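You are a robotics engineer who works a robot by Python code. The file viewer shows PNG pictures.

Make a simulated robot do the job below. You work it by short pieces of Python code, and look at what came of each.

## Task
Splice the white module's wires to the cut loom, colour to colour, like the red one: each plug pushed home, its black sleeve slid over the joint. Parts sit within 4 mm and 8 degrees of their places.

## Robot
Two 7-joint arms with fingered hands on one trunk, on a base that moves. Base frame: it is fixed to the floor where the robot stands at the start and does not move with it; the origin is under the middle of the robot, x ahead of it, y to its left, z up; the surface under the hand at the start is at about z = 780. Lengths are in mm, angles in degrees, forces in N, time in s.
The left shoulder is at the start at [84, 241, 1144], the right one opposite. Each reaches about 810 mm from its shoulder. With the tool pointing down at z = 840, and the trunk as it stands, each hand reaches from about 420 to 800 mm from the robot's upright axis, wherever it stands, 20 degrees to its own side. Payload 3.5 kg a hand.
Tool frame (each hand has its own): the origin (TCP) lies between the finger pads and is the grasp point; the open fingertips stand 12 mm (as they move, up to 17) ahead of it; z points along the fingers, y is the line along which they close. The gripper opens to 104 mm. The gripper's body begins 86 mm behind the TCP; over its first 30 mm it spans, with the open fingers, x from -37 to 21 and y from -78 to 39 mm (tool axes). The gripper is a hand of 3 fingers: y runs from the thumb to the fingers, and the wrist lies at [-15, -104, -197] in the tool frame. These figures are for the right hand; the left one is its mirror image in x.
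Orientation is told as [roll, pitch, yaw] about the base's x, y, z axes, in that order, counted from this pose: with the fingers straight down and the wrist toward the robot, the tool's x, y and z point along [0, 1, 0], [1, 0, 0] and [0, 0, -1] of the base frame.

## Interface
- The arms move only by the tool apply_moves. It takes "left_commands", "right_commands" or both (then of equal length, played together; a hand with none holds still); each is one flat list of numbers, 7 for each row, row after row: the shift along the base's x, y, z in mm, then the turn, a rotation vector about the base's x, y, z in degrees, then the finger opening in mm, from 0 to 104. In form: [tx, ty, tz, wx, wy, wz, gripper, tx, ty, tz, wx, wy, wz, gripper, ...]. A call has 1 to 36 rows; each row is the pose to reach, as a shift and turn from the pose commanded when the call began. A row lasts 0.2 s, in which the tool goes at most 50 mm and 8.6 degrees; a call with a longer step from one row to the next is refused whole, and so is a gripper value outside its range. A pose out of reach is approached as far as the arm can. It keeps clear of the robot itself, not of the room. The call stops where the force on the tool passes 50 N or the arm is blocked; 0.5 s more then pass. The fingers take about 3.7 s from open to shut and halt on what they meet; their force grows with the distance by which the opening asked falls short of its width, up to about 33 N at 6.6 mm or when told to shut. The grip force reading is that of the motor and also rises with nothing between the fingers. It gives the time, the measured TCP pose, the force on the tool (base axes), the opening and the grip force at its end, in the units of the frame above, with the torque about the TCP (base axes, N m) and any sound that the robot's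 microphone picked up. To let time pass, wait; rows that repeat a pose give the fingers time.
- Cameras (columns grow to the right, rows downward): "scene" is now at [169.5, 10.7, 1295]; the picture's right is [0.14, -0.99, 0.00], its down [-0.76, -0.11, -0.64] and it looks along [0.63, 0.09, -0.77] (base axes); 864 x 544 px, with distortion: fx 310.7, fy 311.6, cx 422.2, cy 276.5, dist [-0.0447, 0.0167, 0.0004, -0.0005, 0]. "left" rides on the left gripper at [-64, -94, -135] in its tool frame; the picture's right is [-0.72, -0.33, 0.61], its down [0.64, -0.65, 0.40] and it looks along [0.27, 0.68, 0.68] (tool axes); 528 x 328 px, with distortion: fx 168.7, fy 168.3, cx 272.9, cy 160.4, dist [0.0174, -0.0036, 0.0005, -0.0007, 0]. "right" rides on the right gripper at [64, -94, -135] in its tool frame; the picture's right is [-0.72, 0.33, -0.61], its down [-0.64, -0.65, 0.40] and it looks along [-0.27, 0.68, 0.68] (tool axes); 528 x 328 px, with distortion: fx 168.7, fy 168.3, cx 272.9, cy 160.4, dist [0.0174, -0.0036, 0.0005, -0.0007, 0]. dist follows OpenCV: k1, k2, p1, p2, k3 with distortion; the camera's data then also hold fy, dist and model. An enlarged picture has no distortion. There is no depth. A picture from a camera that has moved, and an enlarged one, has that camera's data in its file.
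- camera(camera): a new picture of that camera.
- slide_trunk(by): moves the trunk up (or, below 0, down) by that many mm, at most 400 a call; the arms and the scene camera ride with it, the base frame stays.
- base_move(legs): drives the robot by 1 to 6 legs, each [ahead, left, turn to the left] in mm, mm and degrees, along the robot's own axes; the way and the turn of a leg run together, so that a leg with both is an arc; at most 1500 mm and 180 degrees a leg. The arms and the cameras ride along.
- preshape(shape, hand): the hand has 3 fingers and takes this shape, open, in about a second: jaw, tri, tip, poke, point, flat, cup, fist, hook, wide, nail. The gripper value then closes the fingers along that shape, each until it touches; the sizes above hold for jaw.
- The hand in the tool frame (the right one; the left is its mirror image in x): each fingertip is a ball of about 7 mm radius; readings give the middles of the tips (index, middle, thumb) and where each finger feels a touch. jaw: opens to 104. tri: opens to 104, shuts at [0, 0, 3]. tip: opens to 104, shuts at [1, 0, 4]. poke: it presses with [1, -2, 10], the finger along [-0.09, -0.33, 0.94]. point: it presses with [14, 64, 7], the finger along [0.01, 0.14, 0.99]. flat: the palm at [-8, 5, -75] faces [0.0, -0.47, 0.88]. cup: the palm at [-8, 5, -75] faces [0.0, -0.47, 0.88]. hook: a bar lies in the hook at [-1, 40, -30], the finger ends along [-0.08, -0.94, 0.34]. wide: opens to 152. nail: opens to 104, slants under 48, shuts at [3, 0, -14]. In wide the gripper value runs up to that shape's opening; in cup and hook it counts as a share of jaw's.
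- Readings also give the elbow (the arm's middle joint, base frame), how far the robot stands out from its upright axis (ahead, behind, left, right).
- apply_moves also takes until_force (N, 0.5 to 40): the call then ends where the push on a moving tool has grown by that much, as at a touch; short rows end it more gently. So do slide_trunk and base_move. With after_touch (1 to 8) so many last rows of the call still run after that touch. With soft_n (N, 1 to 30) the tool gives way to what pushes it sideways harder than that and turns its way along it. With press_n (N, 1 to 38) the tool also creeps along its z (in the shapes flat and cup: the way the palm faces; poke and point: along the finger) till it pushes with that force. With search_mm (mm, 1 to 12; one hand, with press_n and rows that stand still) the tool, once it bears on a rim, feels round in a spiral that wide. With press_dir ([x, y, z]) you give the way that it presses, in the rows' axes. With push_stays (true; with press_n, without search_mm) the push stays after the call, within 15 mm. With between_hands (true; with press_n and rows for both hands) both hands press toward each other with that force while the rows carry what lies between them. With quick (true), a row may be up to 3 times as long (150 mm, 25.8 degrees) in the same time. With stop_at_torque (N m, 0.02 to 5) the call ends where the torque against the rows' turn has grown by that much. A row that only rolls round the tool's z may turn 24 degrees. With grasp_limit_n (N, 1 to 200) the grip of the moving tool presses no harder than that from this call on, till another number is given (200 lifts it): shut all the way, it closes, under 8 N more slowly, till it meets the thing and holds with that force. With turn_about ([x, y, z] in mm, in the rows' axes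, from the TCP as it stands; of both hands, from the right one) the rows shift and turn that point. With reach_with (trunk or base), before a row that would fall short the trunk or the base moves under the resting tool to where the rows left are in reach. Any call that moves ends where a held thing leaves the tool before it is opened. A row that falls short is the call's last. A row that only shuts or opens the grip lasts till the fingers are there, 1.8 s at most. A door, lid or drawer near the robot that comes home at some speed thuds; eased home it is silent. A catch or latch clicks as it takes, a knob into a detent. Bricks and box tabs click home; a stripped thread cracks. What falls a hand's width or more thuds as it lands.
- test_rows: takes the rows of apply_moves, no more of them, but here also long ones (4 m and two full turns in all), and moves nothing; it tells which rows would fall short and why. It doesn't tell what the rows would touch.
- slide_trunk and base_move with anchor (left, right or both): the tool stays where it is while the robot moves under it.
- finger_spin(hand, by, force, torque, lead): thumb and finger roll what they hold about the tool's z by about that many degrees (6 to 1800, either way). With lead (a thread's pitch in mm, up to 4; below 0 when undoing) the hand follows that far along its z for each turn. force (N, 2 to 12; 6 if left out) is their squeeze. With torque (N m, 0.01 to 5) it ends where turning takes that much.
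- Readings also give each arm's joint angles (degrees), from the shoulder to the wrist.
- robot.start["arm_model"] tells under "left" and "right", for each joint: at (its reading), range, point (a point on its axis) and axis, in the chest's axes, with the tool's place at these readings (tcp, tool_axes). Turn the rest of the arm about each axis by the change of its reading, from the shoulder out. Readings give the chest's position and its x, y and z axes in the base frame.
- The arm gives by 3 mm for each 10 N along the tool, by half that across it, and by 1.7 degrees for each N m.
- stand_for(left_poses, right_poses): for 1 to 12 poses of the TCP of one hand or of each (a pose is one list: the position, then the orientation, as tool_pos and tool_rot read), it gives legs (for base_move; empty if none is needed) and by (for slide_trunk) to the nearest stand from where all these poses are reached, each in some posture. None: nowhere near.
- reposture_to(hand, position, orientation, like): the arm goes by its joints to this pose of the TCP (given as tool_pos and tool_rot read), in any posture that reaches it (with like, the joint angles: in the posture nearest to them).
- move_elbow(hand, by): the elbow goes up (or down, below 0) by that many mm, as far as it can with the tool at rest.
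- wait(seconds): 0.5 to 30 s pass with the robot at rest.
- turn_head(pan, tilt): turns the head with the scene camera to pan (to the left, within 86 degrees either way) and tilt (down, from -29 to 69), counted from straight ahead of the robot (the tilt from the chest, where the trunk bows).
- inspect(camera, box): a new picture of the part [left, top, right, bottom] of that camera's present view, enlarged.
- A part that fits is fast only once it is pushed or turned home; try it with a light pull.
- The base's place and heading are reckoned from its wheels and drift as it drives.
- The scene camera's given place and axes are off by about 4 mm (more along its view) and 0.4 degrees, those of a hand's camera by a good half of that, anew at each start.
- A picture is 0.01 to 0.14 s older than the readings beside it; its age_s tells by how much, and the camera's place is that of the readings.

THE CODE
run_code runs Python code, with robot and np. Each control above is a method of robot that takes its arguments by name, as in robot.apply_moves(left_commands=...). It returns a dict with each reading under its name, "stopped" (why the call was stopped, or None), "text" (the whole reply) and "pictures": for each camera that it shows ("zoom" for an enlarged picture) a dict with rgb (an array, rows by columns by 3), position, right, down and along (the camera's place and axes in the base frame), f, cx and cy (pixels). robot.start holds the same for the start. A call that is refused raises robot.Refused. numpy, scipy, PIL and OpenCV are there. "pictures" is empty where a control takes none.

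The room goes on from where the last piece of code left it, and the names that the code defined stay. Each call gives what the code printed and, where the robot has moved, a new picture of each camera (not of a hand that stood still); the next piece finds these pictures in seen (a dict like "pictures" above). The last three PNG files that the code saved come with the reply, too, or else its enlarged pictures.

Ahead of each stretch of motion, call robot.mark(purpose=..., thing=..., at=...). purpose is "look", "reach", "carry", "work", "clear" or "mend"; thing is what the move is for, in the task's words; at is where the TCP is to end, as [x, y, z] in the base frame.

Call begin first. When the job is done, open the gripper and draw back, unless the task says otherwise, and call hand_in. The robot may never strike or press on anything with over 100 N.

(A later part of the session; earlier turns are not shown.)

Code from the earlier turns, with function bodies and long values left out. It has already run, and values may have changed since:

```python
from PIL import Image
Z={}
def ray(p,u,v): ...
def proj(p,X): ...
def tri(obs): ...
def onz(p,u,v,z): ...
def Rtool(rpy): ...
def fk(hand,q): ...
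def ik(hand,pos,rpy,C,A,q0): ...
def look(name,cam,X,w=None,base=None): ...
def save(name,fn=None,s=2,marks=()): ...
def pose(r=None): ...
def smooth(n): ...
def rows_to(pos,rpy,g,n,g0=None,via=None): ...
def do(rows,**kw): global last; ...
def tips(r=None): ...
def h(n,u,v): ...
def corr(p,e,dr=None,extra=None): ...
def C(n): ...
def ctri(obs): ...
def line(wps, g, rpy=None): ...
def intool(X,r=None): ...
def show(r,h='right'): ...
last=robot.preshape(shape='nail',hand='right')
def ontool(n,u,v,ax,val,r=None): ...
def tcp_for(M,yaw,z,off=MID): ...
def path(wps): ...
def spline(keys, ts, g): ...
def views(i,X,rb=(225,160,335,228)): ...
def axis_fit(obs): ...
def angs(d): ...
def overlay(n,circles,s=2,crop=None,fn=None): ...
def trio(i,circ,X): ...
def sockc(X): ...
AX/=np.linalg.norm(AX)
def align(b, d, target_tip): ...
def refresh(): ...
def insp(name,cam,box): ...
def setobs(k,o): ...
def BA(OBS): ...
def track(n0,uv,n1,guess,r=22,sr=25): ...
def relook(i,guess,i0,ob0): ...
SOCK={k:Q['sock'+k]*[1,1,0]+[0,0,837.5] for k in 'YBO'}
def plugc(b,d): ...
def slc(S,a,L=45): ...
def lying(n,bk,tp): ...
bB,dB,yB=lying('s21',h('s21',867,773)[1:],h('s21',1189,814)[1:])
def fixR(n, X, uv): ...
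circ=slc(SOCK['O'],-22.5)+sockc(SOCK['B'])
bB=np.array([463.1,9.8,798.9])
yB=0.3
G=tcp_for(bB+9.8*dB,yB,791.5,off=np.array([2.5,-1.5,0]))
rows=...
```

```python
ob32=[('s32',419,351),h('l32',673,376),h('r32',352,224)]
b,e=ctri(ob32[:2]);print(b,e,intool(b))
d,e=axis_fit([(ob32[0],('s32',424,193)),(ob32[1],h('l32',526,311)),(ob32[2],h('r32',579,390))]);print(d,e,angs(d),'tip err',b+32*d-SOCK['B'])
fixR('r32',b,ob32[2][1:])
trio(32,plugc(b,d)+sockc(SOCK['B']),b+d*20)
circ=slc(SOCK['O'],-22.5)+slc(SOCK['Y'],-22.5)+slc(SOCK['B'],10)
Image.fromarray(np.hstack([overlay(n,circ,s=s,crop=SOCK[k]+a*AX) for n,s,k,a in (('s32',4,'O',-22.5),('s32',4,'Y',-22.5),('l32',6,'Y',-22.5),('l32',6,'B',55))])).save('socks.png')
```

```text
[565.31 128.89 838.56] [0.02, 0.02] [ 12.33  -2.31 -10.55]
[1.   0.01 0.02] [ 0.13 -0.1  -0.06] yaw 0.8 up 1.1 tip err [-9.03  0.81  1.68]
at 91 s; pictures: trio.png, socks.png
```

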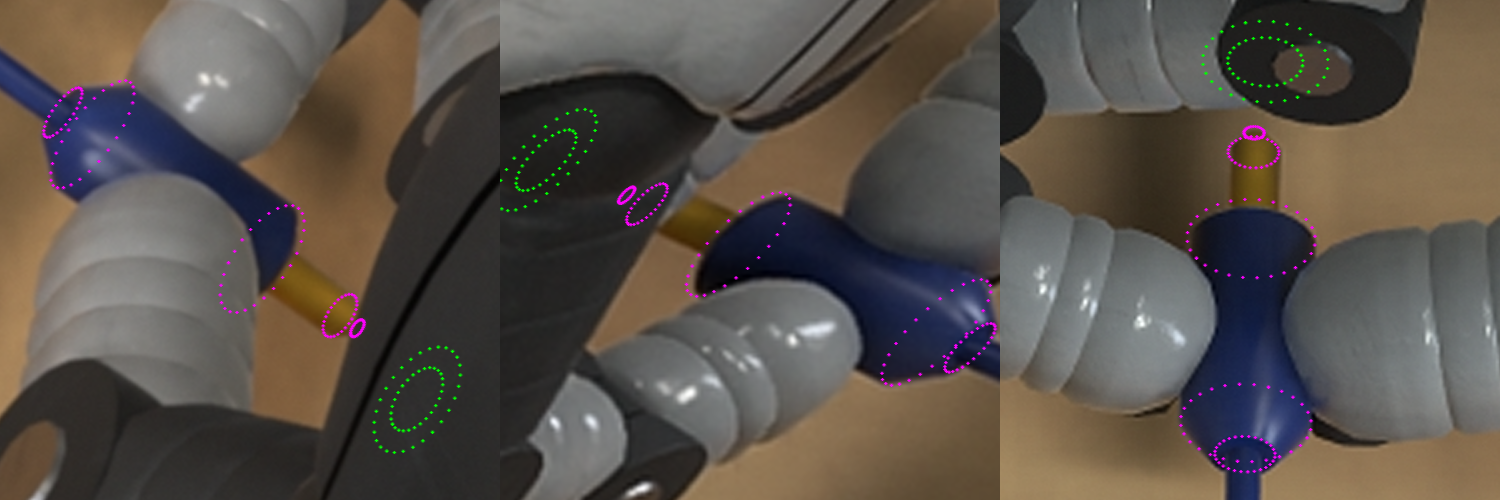

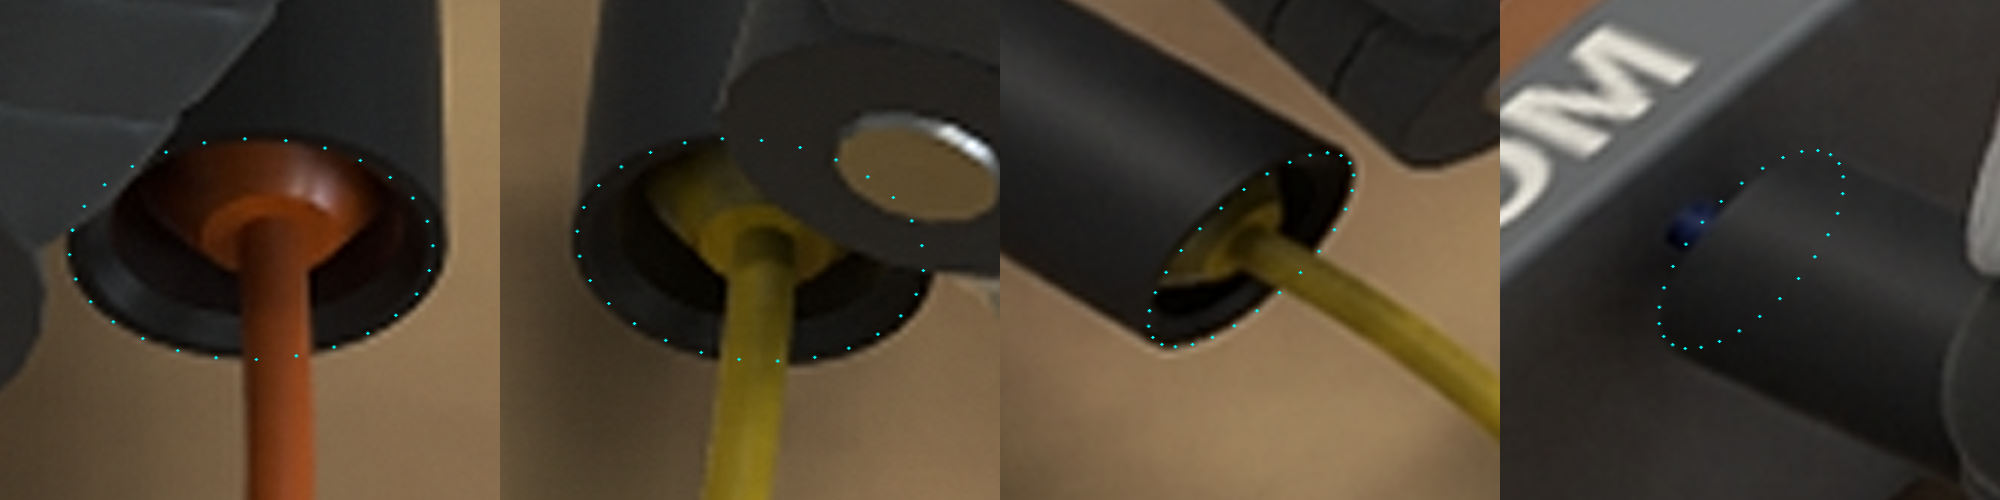

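```python
robot.mark(purpose='work',thing='blue plug',at=[592,130.5,826])
do([[2,-0.6,-1,0,0,0,0]]+[[x,-0.9,-1.6,0,0,0,0] for x in (5,7.5,9.5,11.2,12.8,14.2,15.3)],until_force=4.5)
b,ob33=relook(33,b+[13,-0.9,-1.6],32,ob32);print('front face - socket',b+22*AX-SOCK['B'])
save('r33')
```

```text
stopped: None t 92.5
   right_tool_pos: [592.6, 130.5, 825.6]
   right_tool_rot: [-0.4, -0.1, 87.7]
   right_contact_force: [-4.2, 0.9, 0.1]
   right_moment: [-0.05, -0.06, -0.01]
   right_width: 4.7
   right_finger_force: 6.9
   right_fingertips: [[3.8, 7.3, -13.8], [-9.0, -2.2, -58.5], [2.9, -11.8, -14.7]]
   right_touch: [[1.7, 2.5, -11.5], -, [2.4, -6.0, -13.7]]
   right_joint angles: [77.8, 22.4, -76.2, 73.2, 94.3, -60.6, -46.2]
   chest position: [106.7, 164.3, 1148.1]
back [579.46 127.37 835.3 ] [0.01, 0.01]
front face - socket [-4.88 -1.28 -2.2 ]
at 93 s; pictures: scene, right, l33.png, s33.png, r33.png
```

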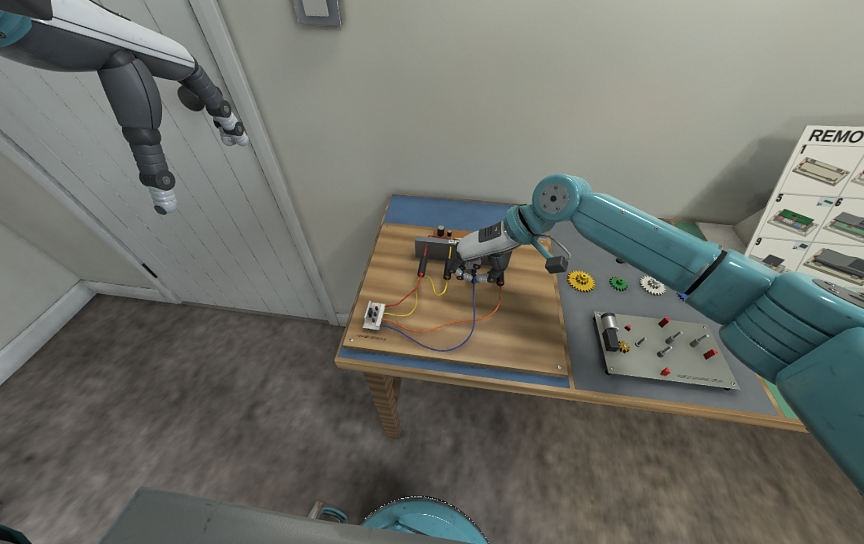

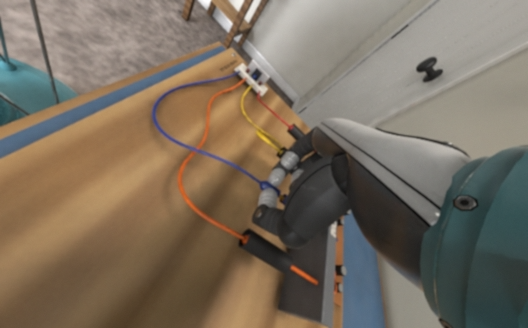

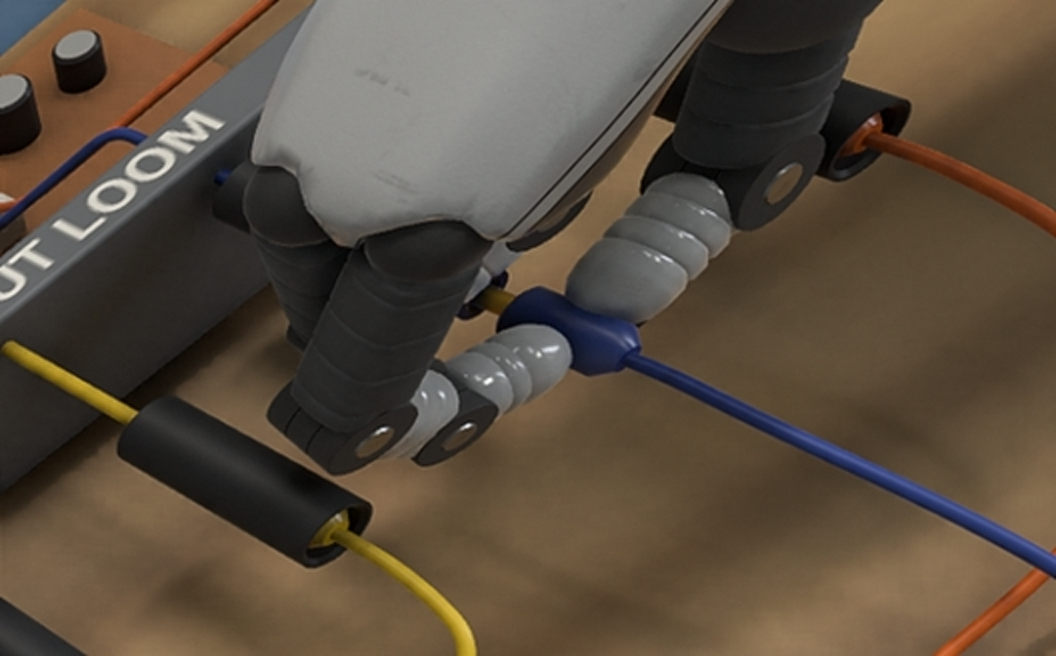

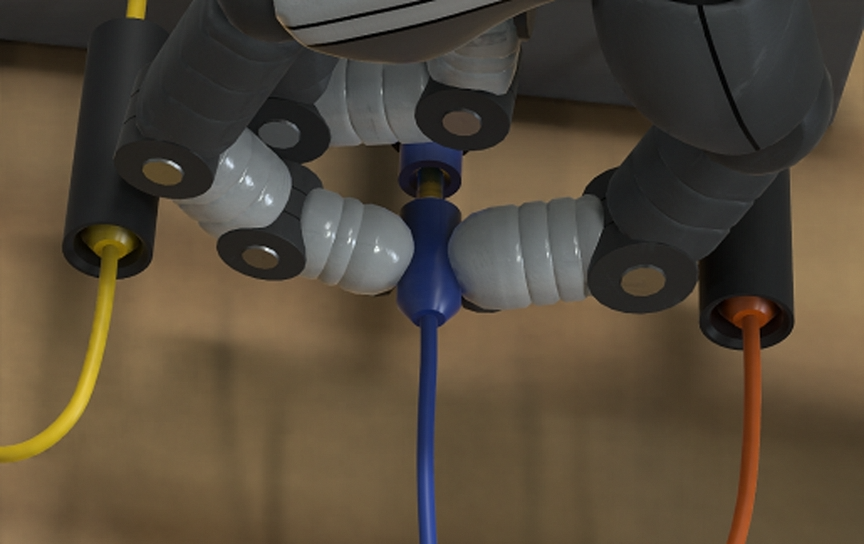

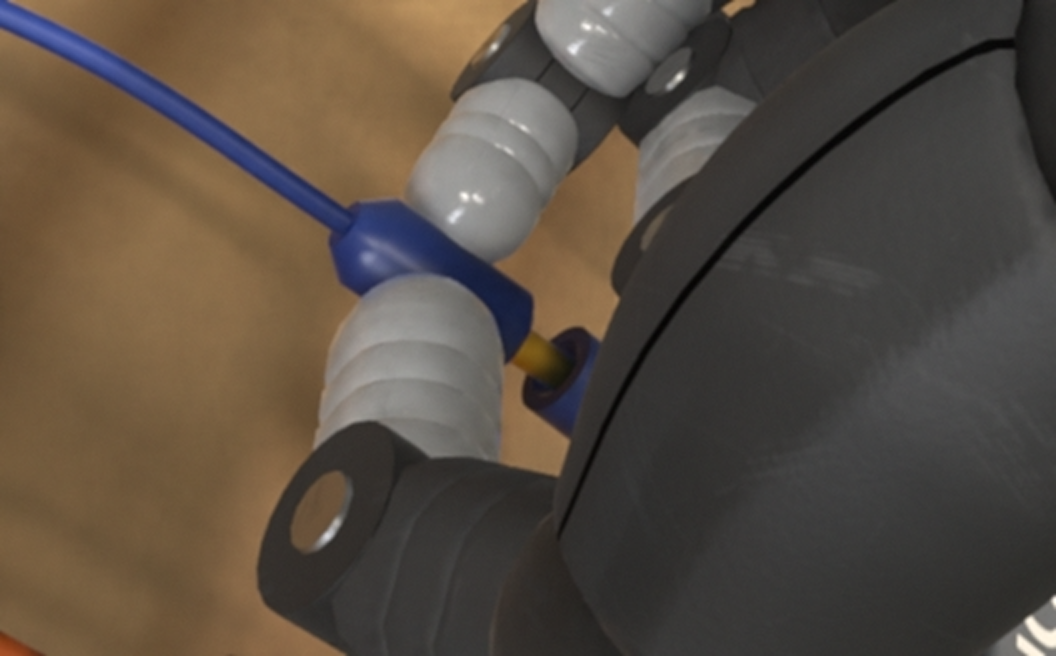

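```python
robot.mark(purpose='work',thing='blue plug',at=[600,131,827])
do([[0,0.2,0.6,0,0,0,0],[0.4,0.3,1.1,0,0,0.3,0]]+[[x,0.3,1.1,0,0,min(2,0.5+0.2*x),0] for x in (1.4,2.7,4,5.3,6.6,7.8,9,10,11,12,13)],until_force=12,grasp_limit_n=20)
b,ob34=relook(34,b+[6,1.5,1],33,ob33);print('front face - socket',b+22*AX-SOCK['B'])
save('r34')
```

```text
stopped: stopped in row 13 (right hand): the force on the tool changed by as much as was asked; the commanded pose now lies on the row's line, as far along as the tool got t 96.0
   right_tool_pos: [599.0, 131.3, 826.4]
   right_tool_rot: [-0.2, 0.1, 89.9]
   right_contact_force: [-4.1, 0.9, 0.5]
   right_moment: [0.01, -0.05, 0.01]
   right_width: 3.9
   right_finger_force: 20.5
   right_fingertips: [[3.8, 7.3, -13.8], [-7.8, -1.9, -59.0], [4.1, -10.4, -16.3]]
   right_touch: [[2.4, 3.1, -11.1], -, [3.0, -6.1, -13.6]]
   right_joint angles: [78.2, 20.1, -75.3, 68.5, 96.0, -62.9, -51.1]
   chest position: [106.6, 164.4, 1148.1]
   heard: snap
back [585.9  128.41 836.1 ] [0.16, 0.16]
front face - socket [ 1.57 -0.24 -1.4 ]
at 96 s; pictures: scene, right, l34.png, s34.png, r34.png
```

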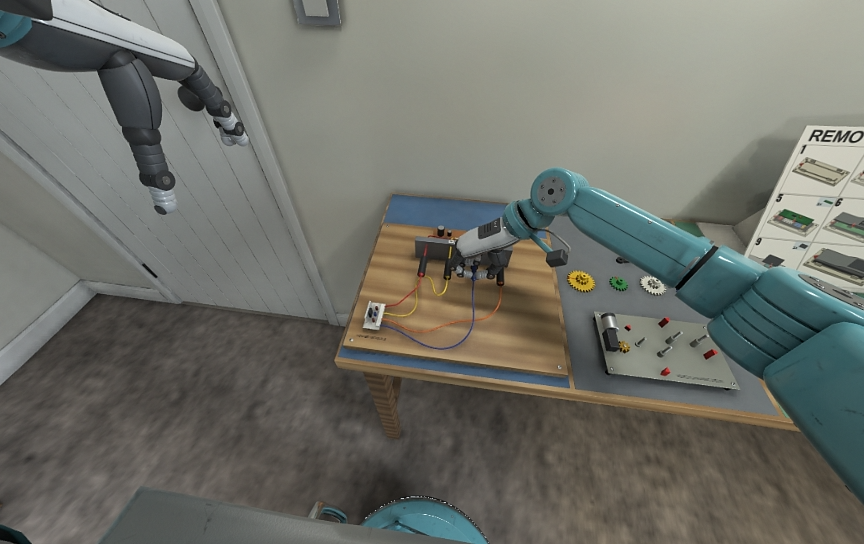

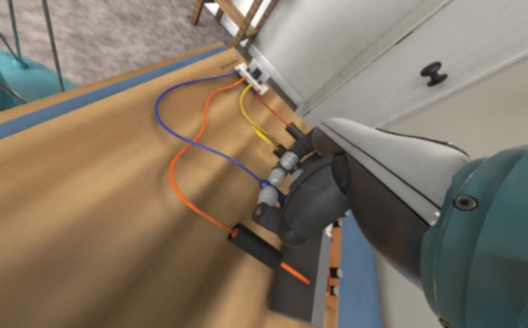

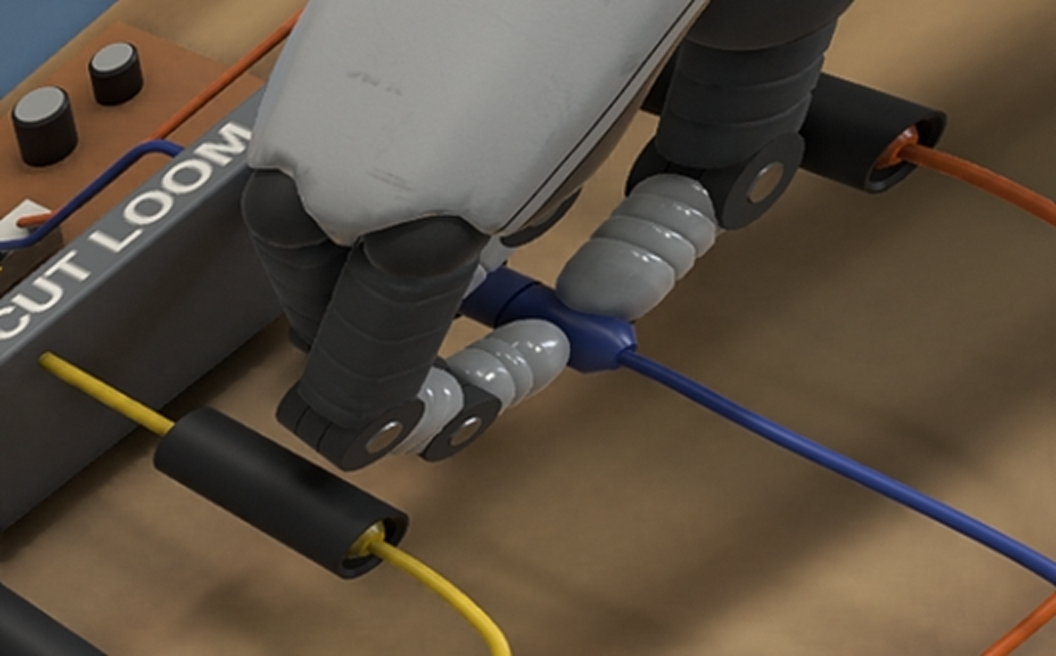

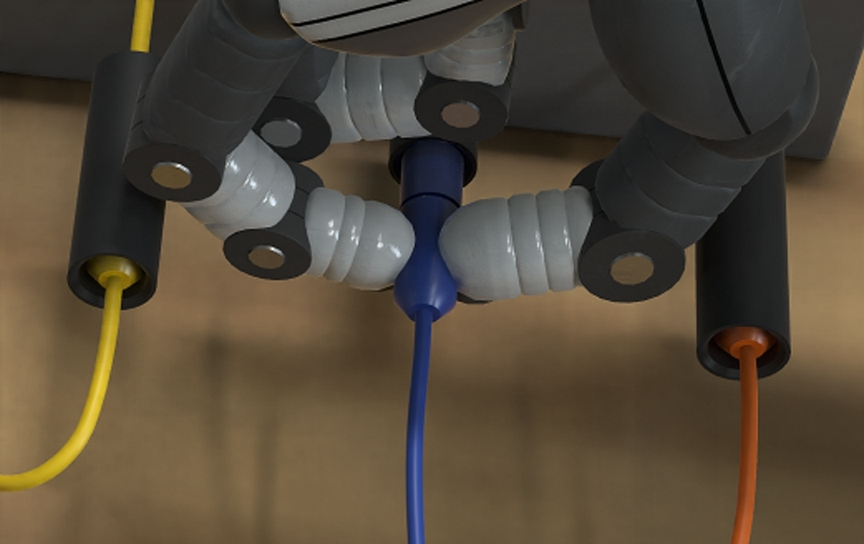

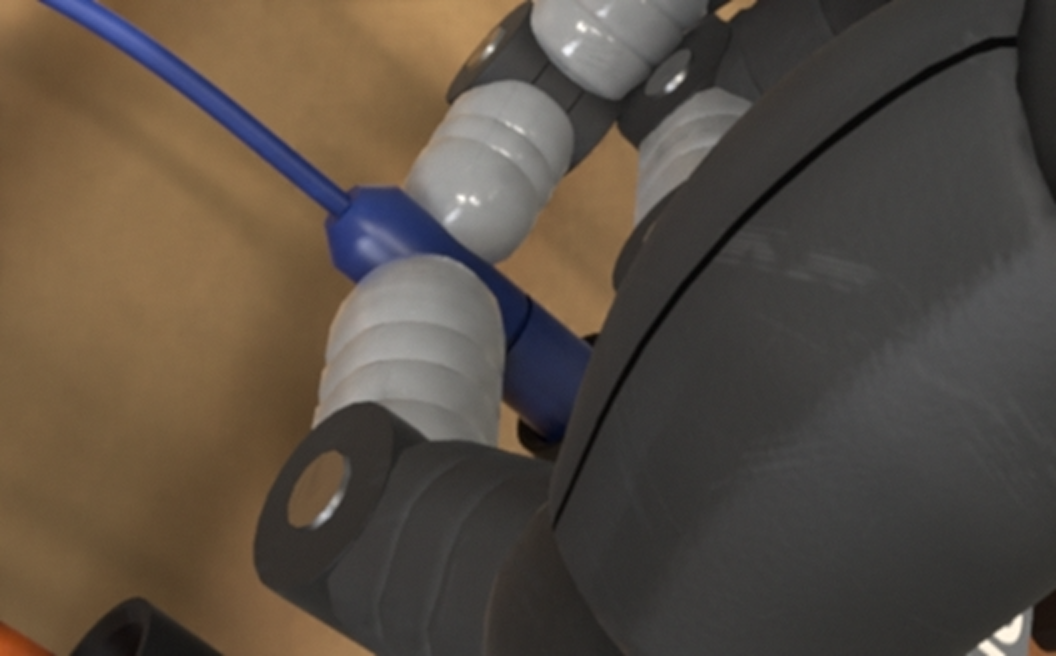

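```python
robot.mark(purpose='work',thing='blue plug',at=[597,131,826.5])
do([[x,0,0.3,0,0,w,0] for x,w in ((-1.5,-0.5),(-3.2,-1),(-4.5,-1.5),(-4.5,-1.5))])
b,ob35=relook(35,b-[1,1,-1],33,ob33);gap=(SOCK['B']-b)@AX-22;print('gap',gap)
if gap<1.3 and last['right_contact_force'][0]>1:
    robot.mark(purpose='reach',thing='black sleeve of the blue wire',at=[627,131,831])
    do([[1.5,0,0,0,0,0,12],[1.5,0,2,0,0,0.5,16],[2,0,3.8,0,0,1,16]]+[[x,0,4,0,0,1.2,16] for x in (7,14,22,27.5,30.5)])
    views(36,SOCK['B']+[8,0,0])
```

```text
stopped: None t 96.9
   right_tool_pos: [598.5, 131.0, 826.1]
   right_tool_rot: [-0.4, 0.1, 87.8]
   right_contact_force: [4.6, 1.1, -1.6]
   right_moment: [-0.01, 0.06, 0.01]
   right_width: 3.1
   right_finger_force: 19.8
   right_fingertips: [[4.1, 7.7, -12.8], [-7.8, -1.9, -59.0], [1.3, -10.3, -15.3]]
   right_touch: [[2.7, 2.6, -11.9], -, [2.0, -6.2, -12.9]]
   right_joint angles: [78.0, 21.4, -75.6, 71.3, 94.5, -61.5, -47.4]
   chest position: [107.6, 164.4, 1148.0]
back [585.25 127.98 836.96] [0.05, 0.05]
gap -0.9156198149776777
stopped: None t 98.7
   right_tool_pos: [626.3, 131.3, 829.8]
   right_tool_rot: [-0.2, 0.3, 89.2]
   right_contact_force: [0.3, 0.6, 0.0]
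   right_moment: [0.01, -0.04, -0.03]
   right_width: 16.8
   right_finger_force: 0.0
   right_fingertips: [[2.8, 15.8, -13.9], [-8.1, -4.7, -46.7], [2.0, -15.7, -15.2]]
   right_joint angles: [79.7, 15.5, -73.4, 57.9, 97.4, -65.4, -56.6]
   chest position: [107.1, 164.4, 1148.1]
at 99 s; pictures: scene, right, r36.png, l36.png, s36.png
```

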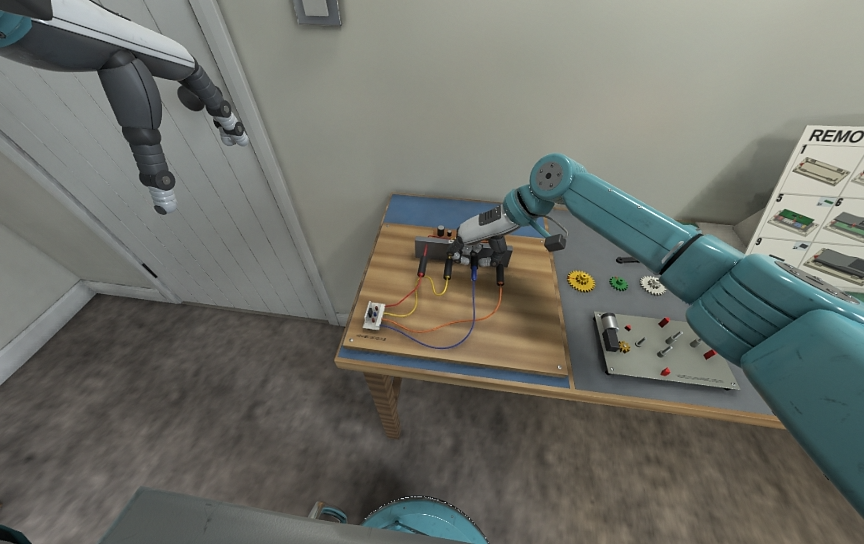

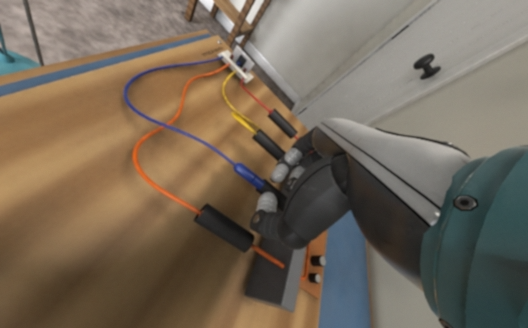

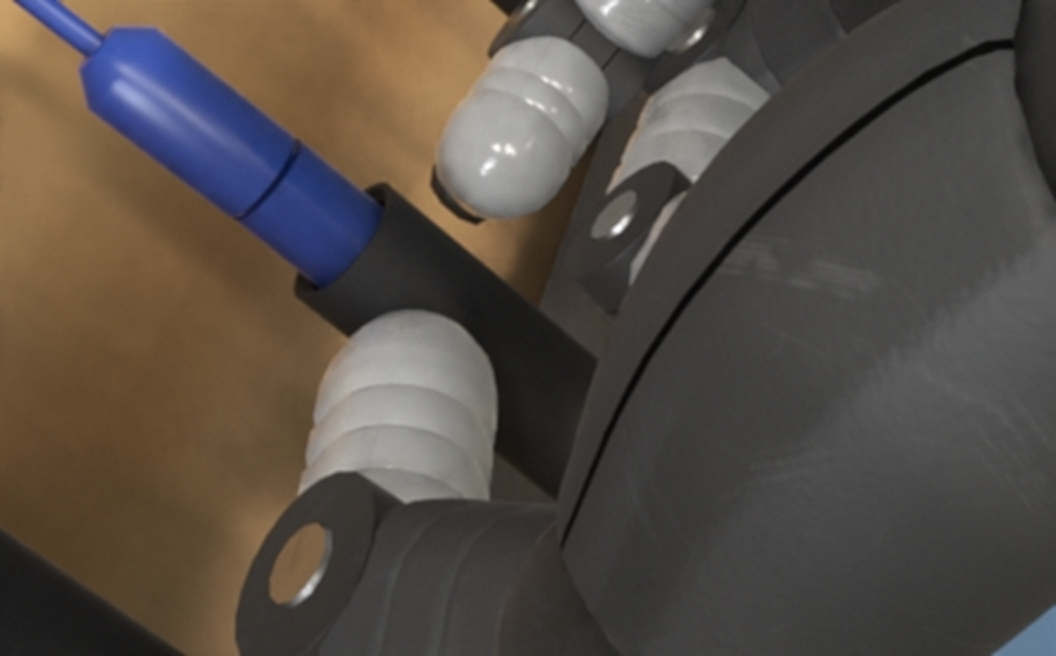

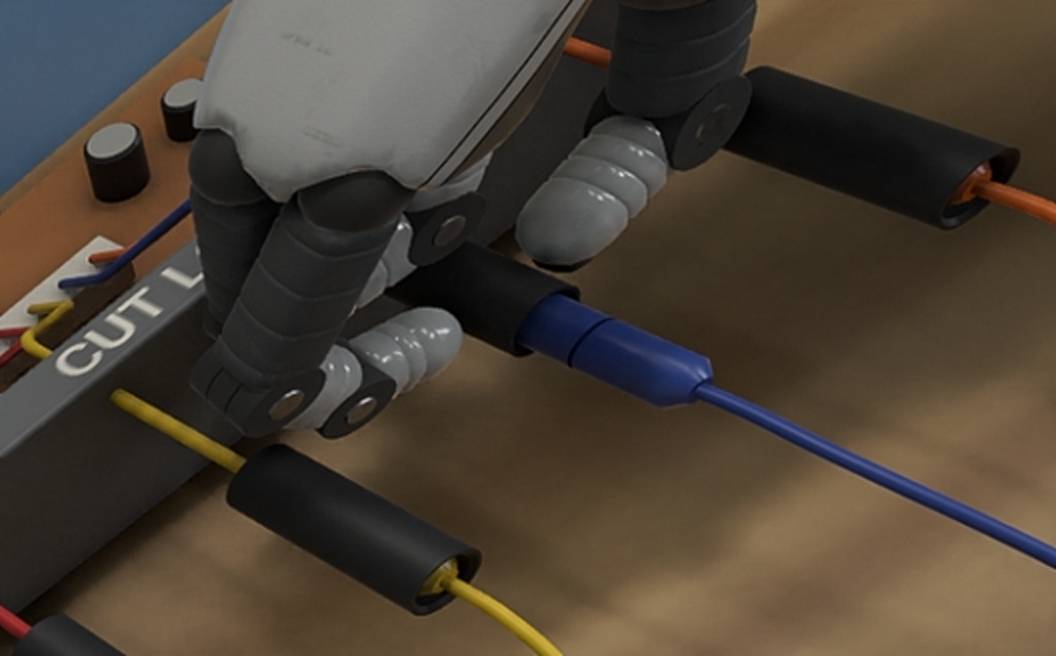

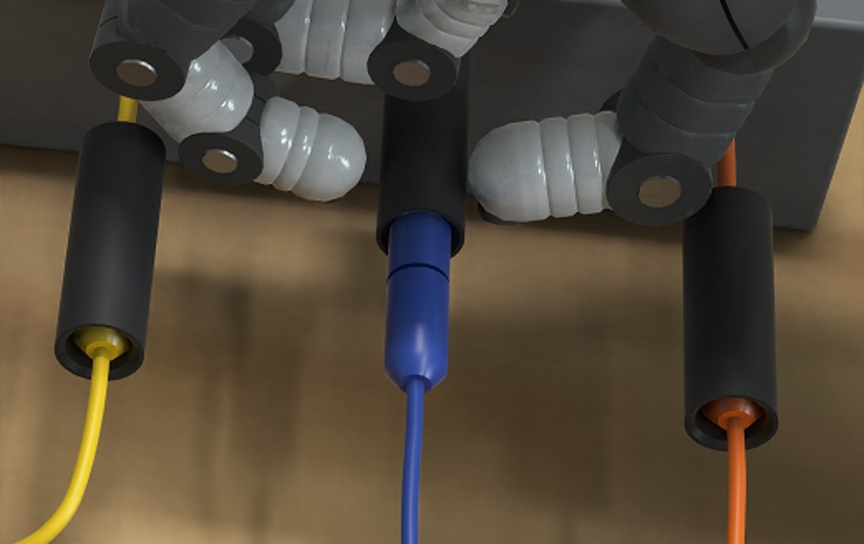

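```python
from scipy.ndimage import map_coordinates
for n,(u,v) in (('r19',(297,213)),('r28',(268,180)),('r36',(277,184))):
    g=Z[n]['rgb'].astype(float).max(2);dd=np.array([0.79,0.61]);s=np.arange(-12,12,0.1)
    pr=map_coordinates(g,[v/2+s*dd[1],u/2+s*dd[0]],order=1);hi=np.median(pr);lo=pr.min()
    print(n,'seam px',round((pr<(hi+lo)/2).sum()*0.1,1),'~mm',round((pr<(hi+lo)/2).sum()*0.1/5.2,2))
robot.mark(purpose='work',thing='black sleeve of the blue wire',at=[595,131,830])
do([[0,-0.3,0,0,0,0,0]]*2,grasp_limit_n=9)
if last['right_width']>3:
    do([[-x,0.006*x,0.02*x,0,0,0,0] for x in (2,6,11,16,21,26,30,32.5)],until_force=10)
views(37,SOCK['B']);circ=slc(SOCK['O'],-22.5)+slc(SOCK['B'],-22.5)+slc(SOCK['Y'],-22.5)
overlay('s37',circ,s=1.5,fn='a.png');overlay('l37',circ,s=2,fn='b.png');save('r37')
```

```text
r19 seam px 4.9 ~mm 0.94
r28 seam px 3.9 ~mm 0.75
r36 seam px 3.8 ~mm 0.73
stopped: None t 100.2
   right_tool_pos: [626.8, 131.5, 832.2]
   right_tool_rot: [-0.3, 0.3, 89.2]
   right_contact_force: [0.7, 1.2, 1.8]
   right_moment: [0.0, -0.05, 0.02]
   right_width: 8.6
   right_finger_force: 9.0
   right_fingertips: [[3.3, 10.9, -12.7], [-8.1, -2.6, -55.3], [3.2, -13.5, -15.4]]
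   right_touch: [[-1.0, 5.5, -7.2], -, [-1.0, -7.7, -6.6]]
   right_joint angles: [79.7, 15.6, -73.4, 58.0, 97.4, -65.4, -56.5]
   chest position: [107.0, 164.4, 1148.1]
stopped: None t 102.1
   right_tool_pos: [596.1, 129.5, 831.4]
   right_tool_rot: [-0.4, 0.2, 89.2]
   right_contact_force: [2.3, 3.3, -0.8]
   right_moment: [-0.01, 0.0, 0.04]
   right_width: 7.9
   right_finger_force: 8.8
   right_fingertips: [[3.3, 10.9, -12.7], [-7.6, -3.1, -60.0], [2.4, -14.0, -15.3]]
   right_touch: [[-1.3, 6.1, -6.4], -, [-1.6, -8.0, -6.8]]
   right_joint angles: [77.8, 21.3, -74.3, 71.6, 94.2, -63.2, -48.3]
   chest position: [107.2, 164.5, 1148.1]
at 102 s; pictures: scene, right, a.png, b.png, r37.png
```

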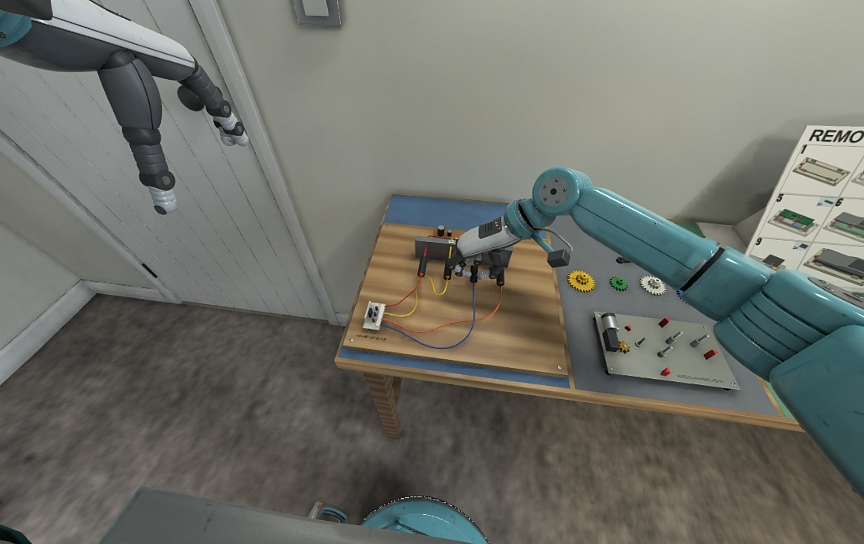

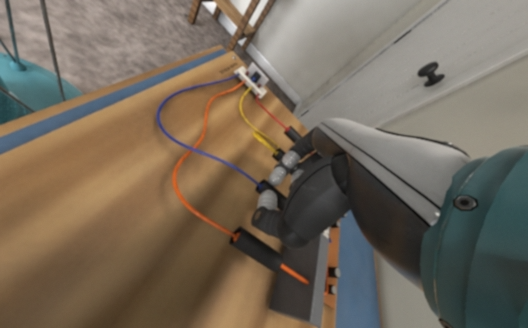

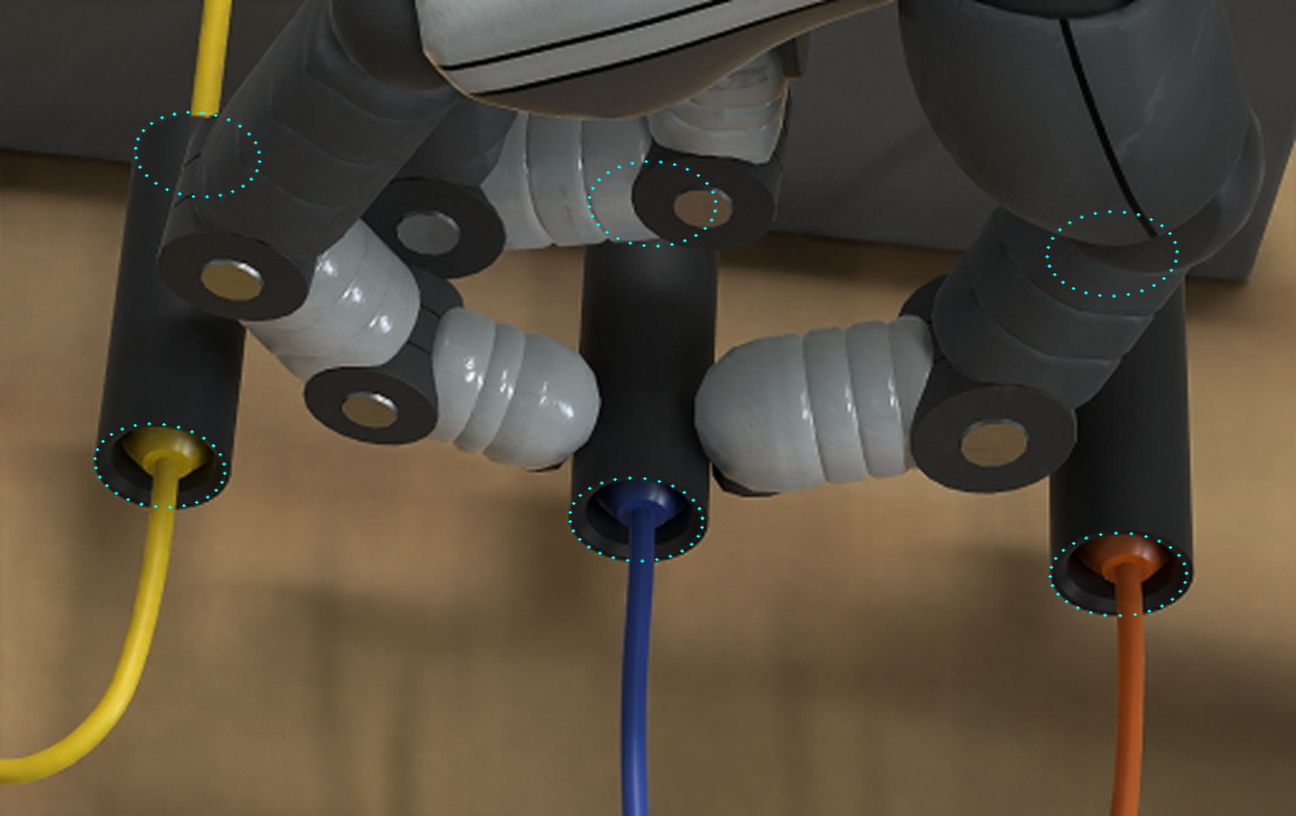

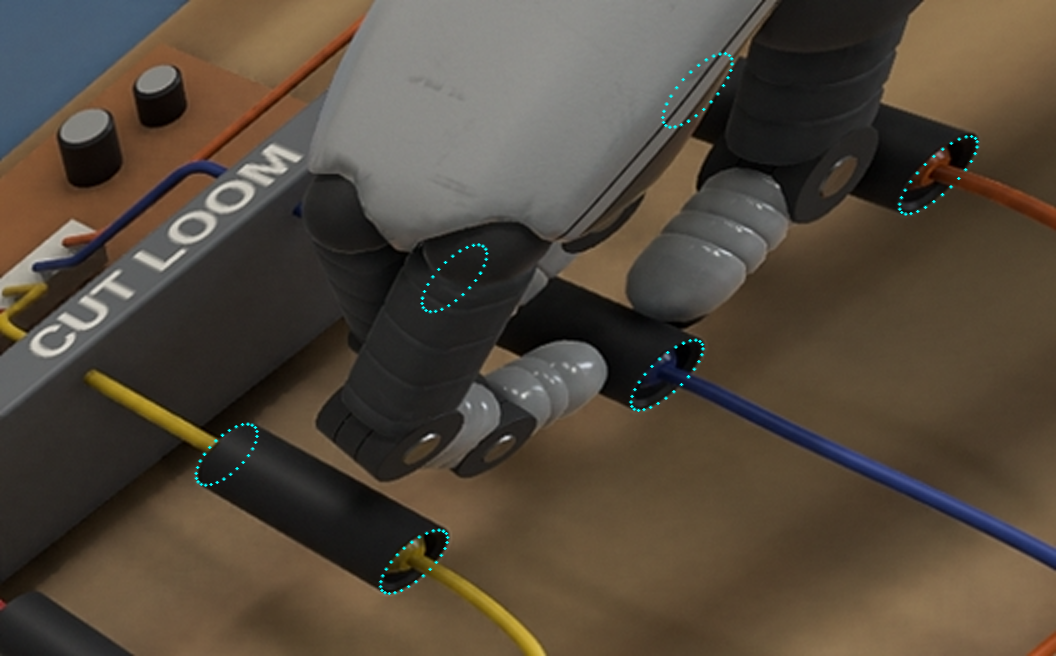

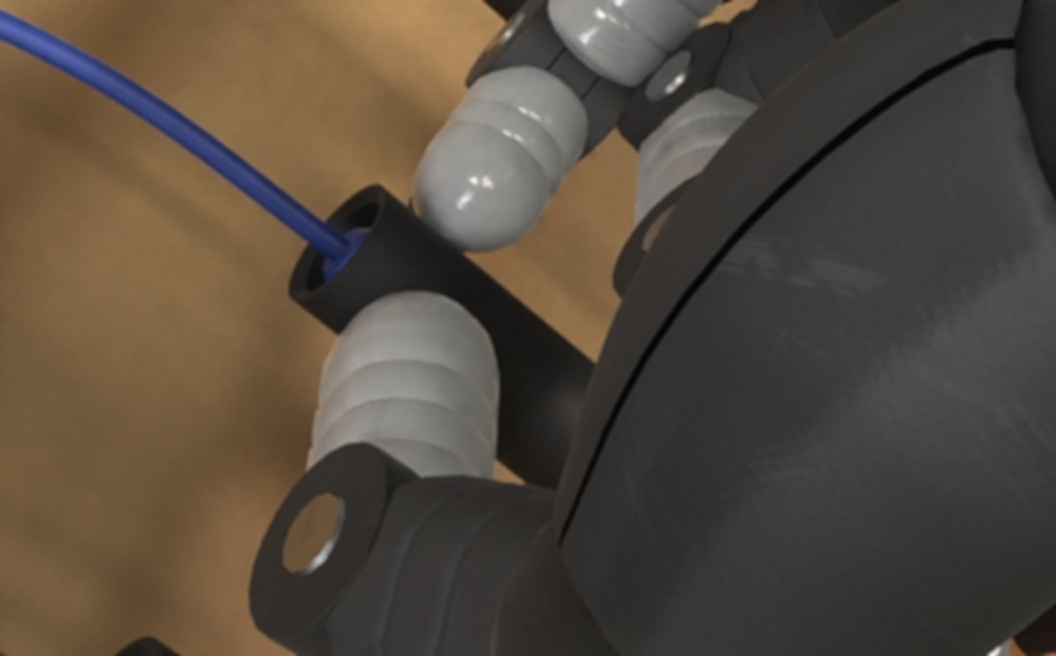

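```python
robot.mark(purpose='clear',thing='black sleeve of the blue wire',at=[545,10,985])
rows=[[0.5,1.2,0,0,0,0,16]]*2+[[0.5,1.2,4,0,0,0,16],[0,1.2,13,0,0,0,16],[-1,0,28,0,0,0,18],[-5,-6,50,0,0,-3,40],[-12,-20,75,0,0,-9,104],[-21,-42,100,0,0,-16,104],[-31,-68,121,0,0,-23,104],[-40,-92,138,0,0,-30,104],[-47,-111,150,0,0,-36,104],[-50,-120,155,0,0,-39,104]]
rows+=[rows[-1]]*4
tx=robot.test_rows(right_commands=[float(x) for x in np.ravel(rows)])['text'];print(tx)
if tx.startswith('every'): do(rows)
look('s38','scene',[610,153,835],w=120);overlay('s38',sum([slc(SOCK[k],-22.5) for k in 'RYBO'],[]),s=2,fn='a.png')
look('s39','scene',[570,150,810],w=280);save('s39',s=1)
look('l38','left',[605,150,835],w=130);save('l38')
```

```text
every row is in reach
right fingertips at the last pose, as now bent (base frame): [[549.0, 21.0, 999.0], [549.0, 4.0, 1045.0], [535.0, 2.0, 1001.0]]
stopped: None t 105.3
   right_tool_pos: [544.9, 10.5, 986.9]
   right_tool_rot: [-0.4, -0.1, 50.3]
   right_contact_force: [0.0, -0.8, 0.0]
   right_mean force: [-0.65, -0.23, -0.05]
   right_moment: [0.0, -0.02, 0.0]
   right_width: 92.4
   right_finger_force: 0.0
   right_fingertips: [[-0.5, 57.9, 1.5], [-9.2, -4.0, -46.8], [0.4, -58.4, 2.4]]
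   right_joint angles: [91.2, 53.1, -70.8, 114.7, 82.8, -66.6, 10.9]
   chest position: [107.9, 164.0, 1147.8]
at 108 s; pictures: scene, right, a.png, s39.png, l38.png
```

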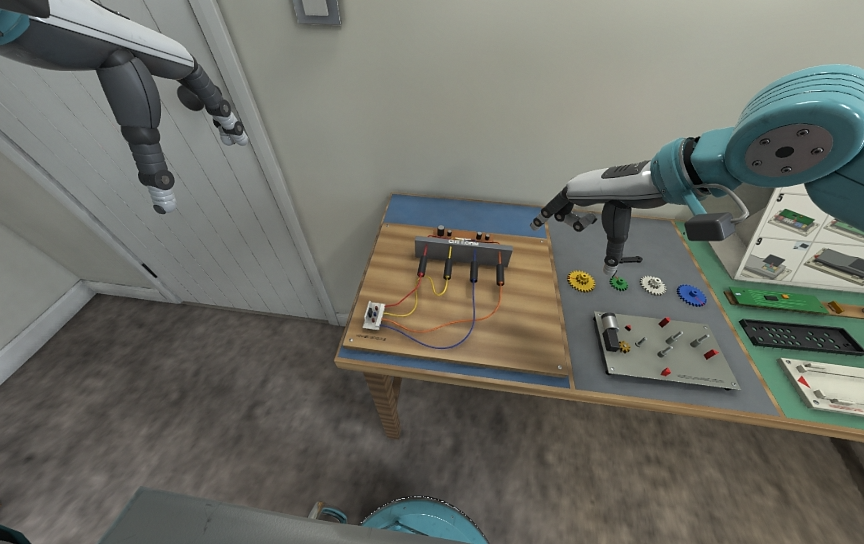

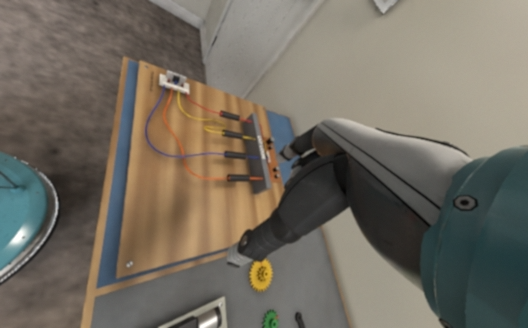

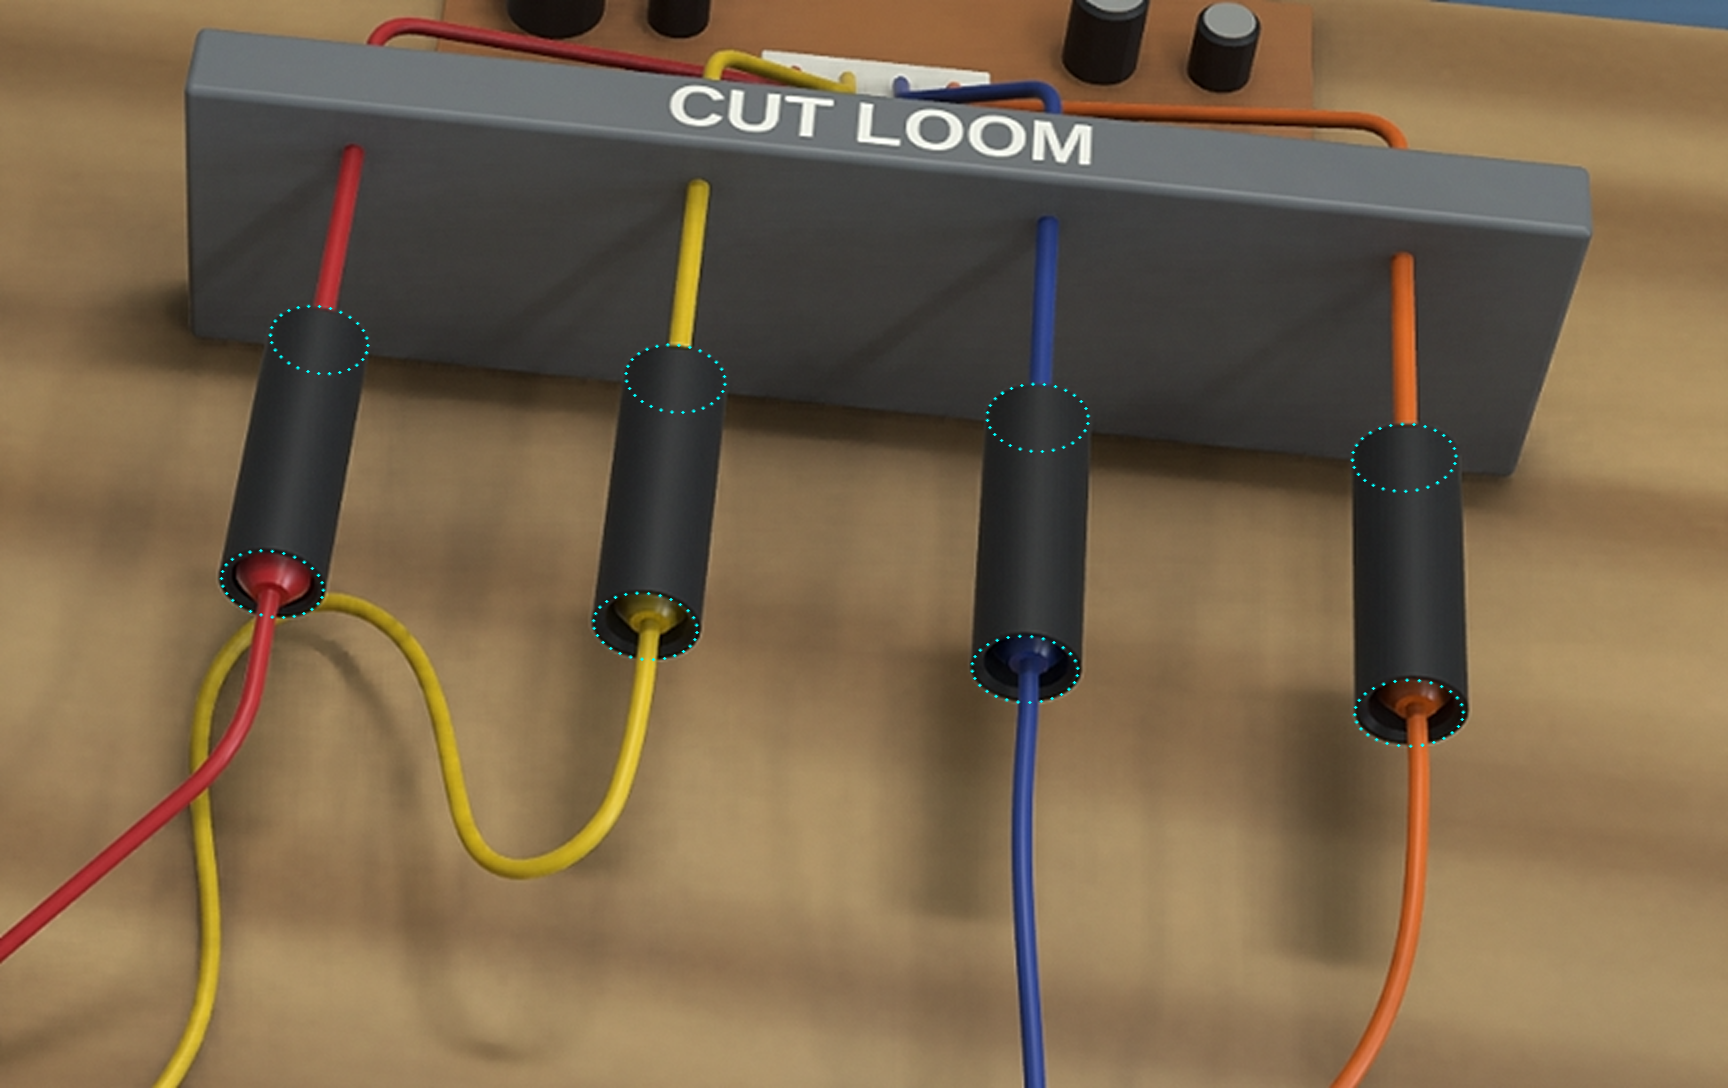

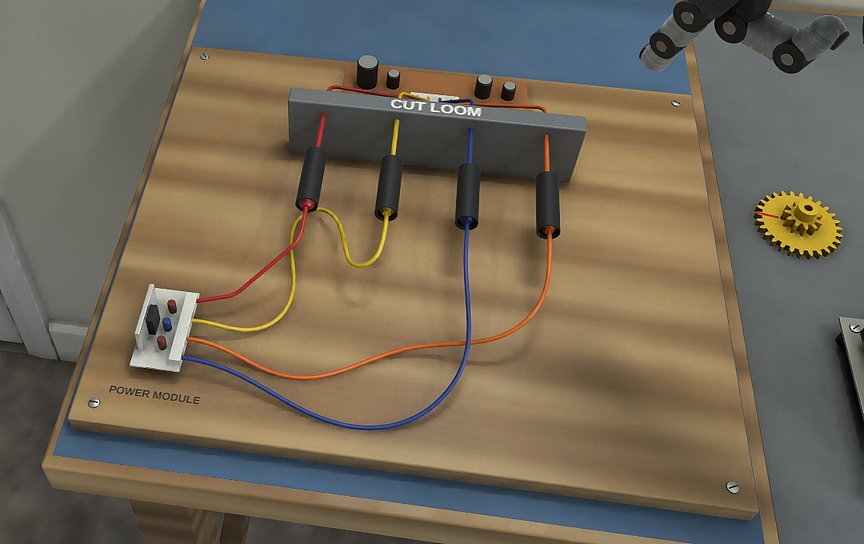

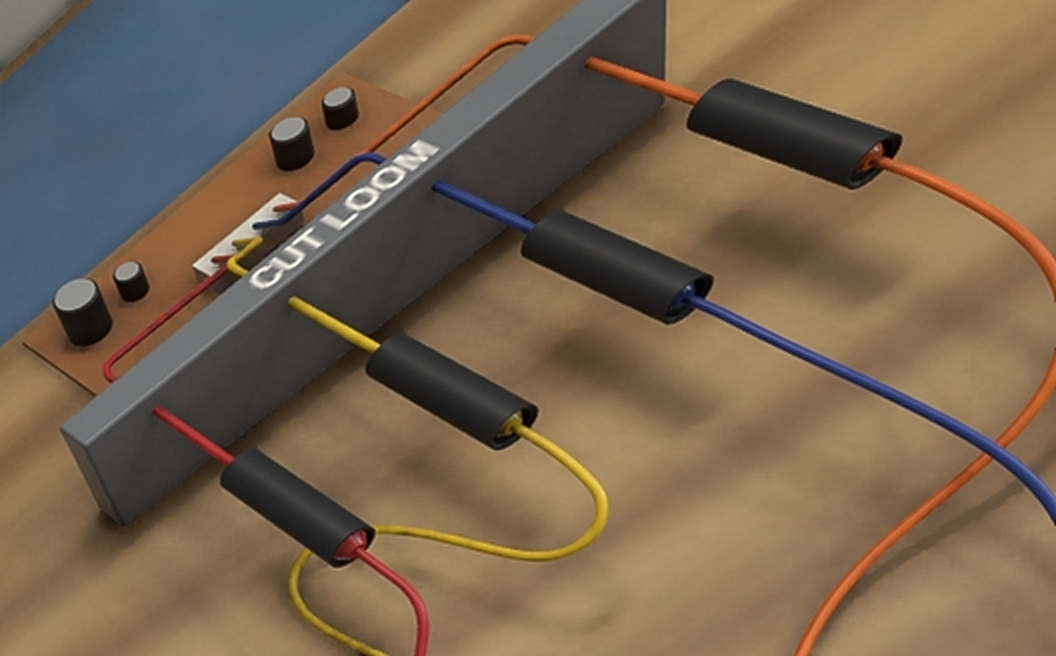

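Request:
hand_in()

```text
Handed in.
```

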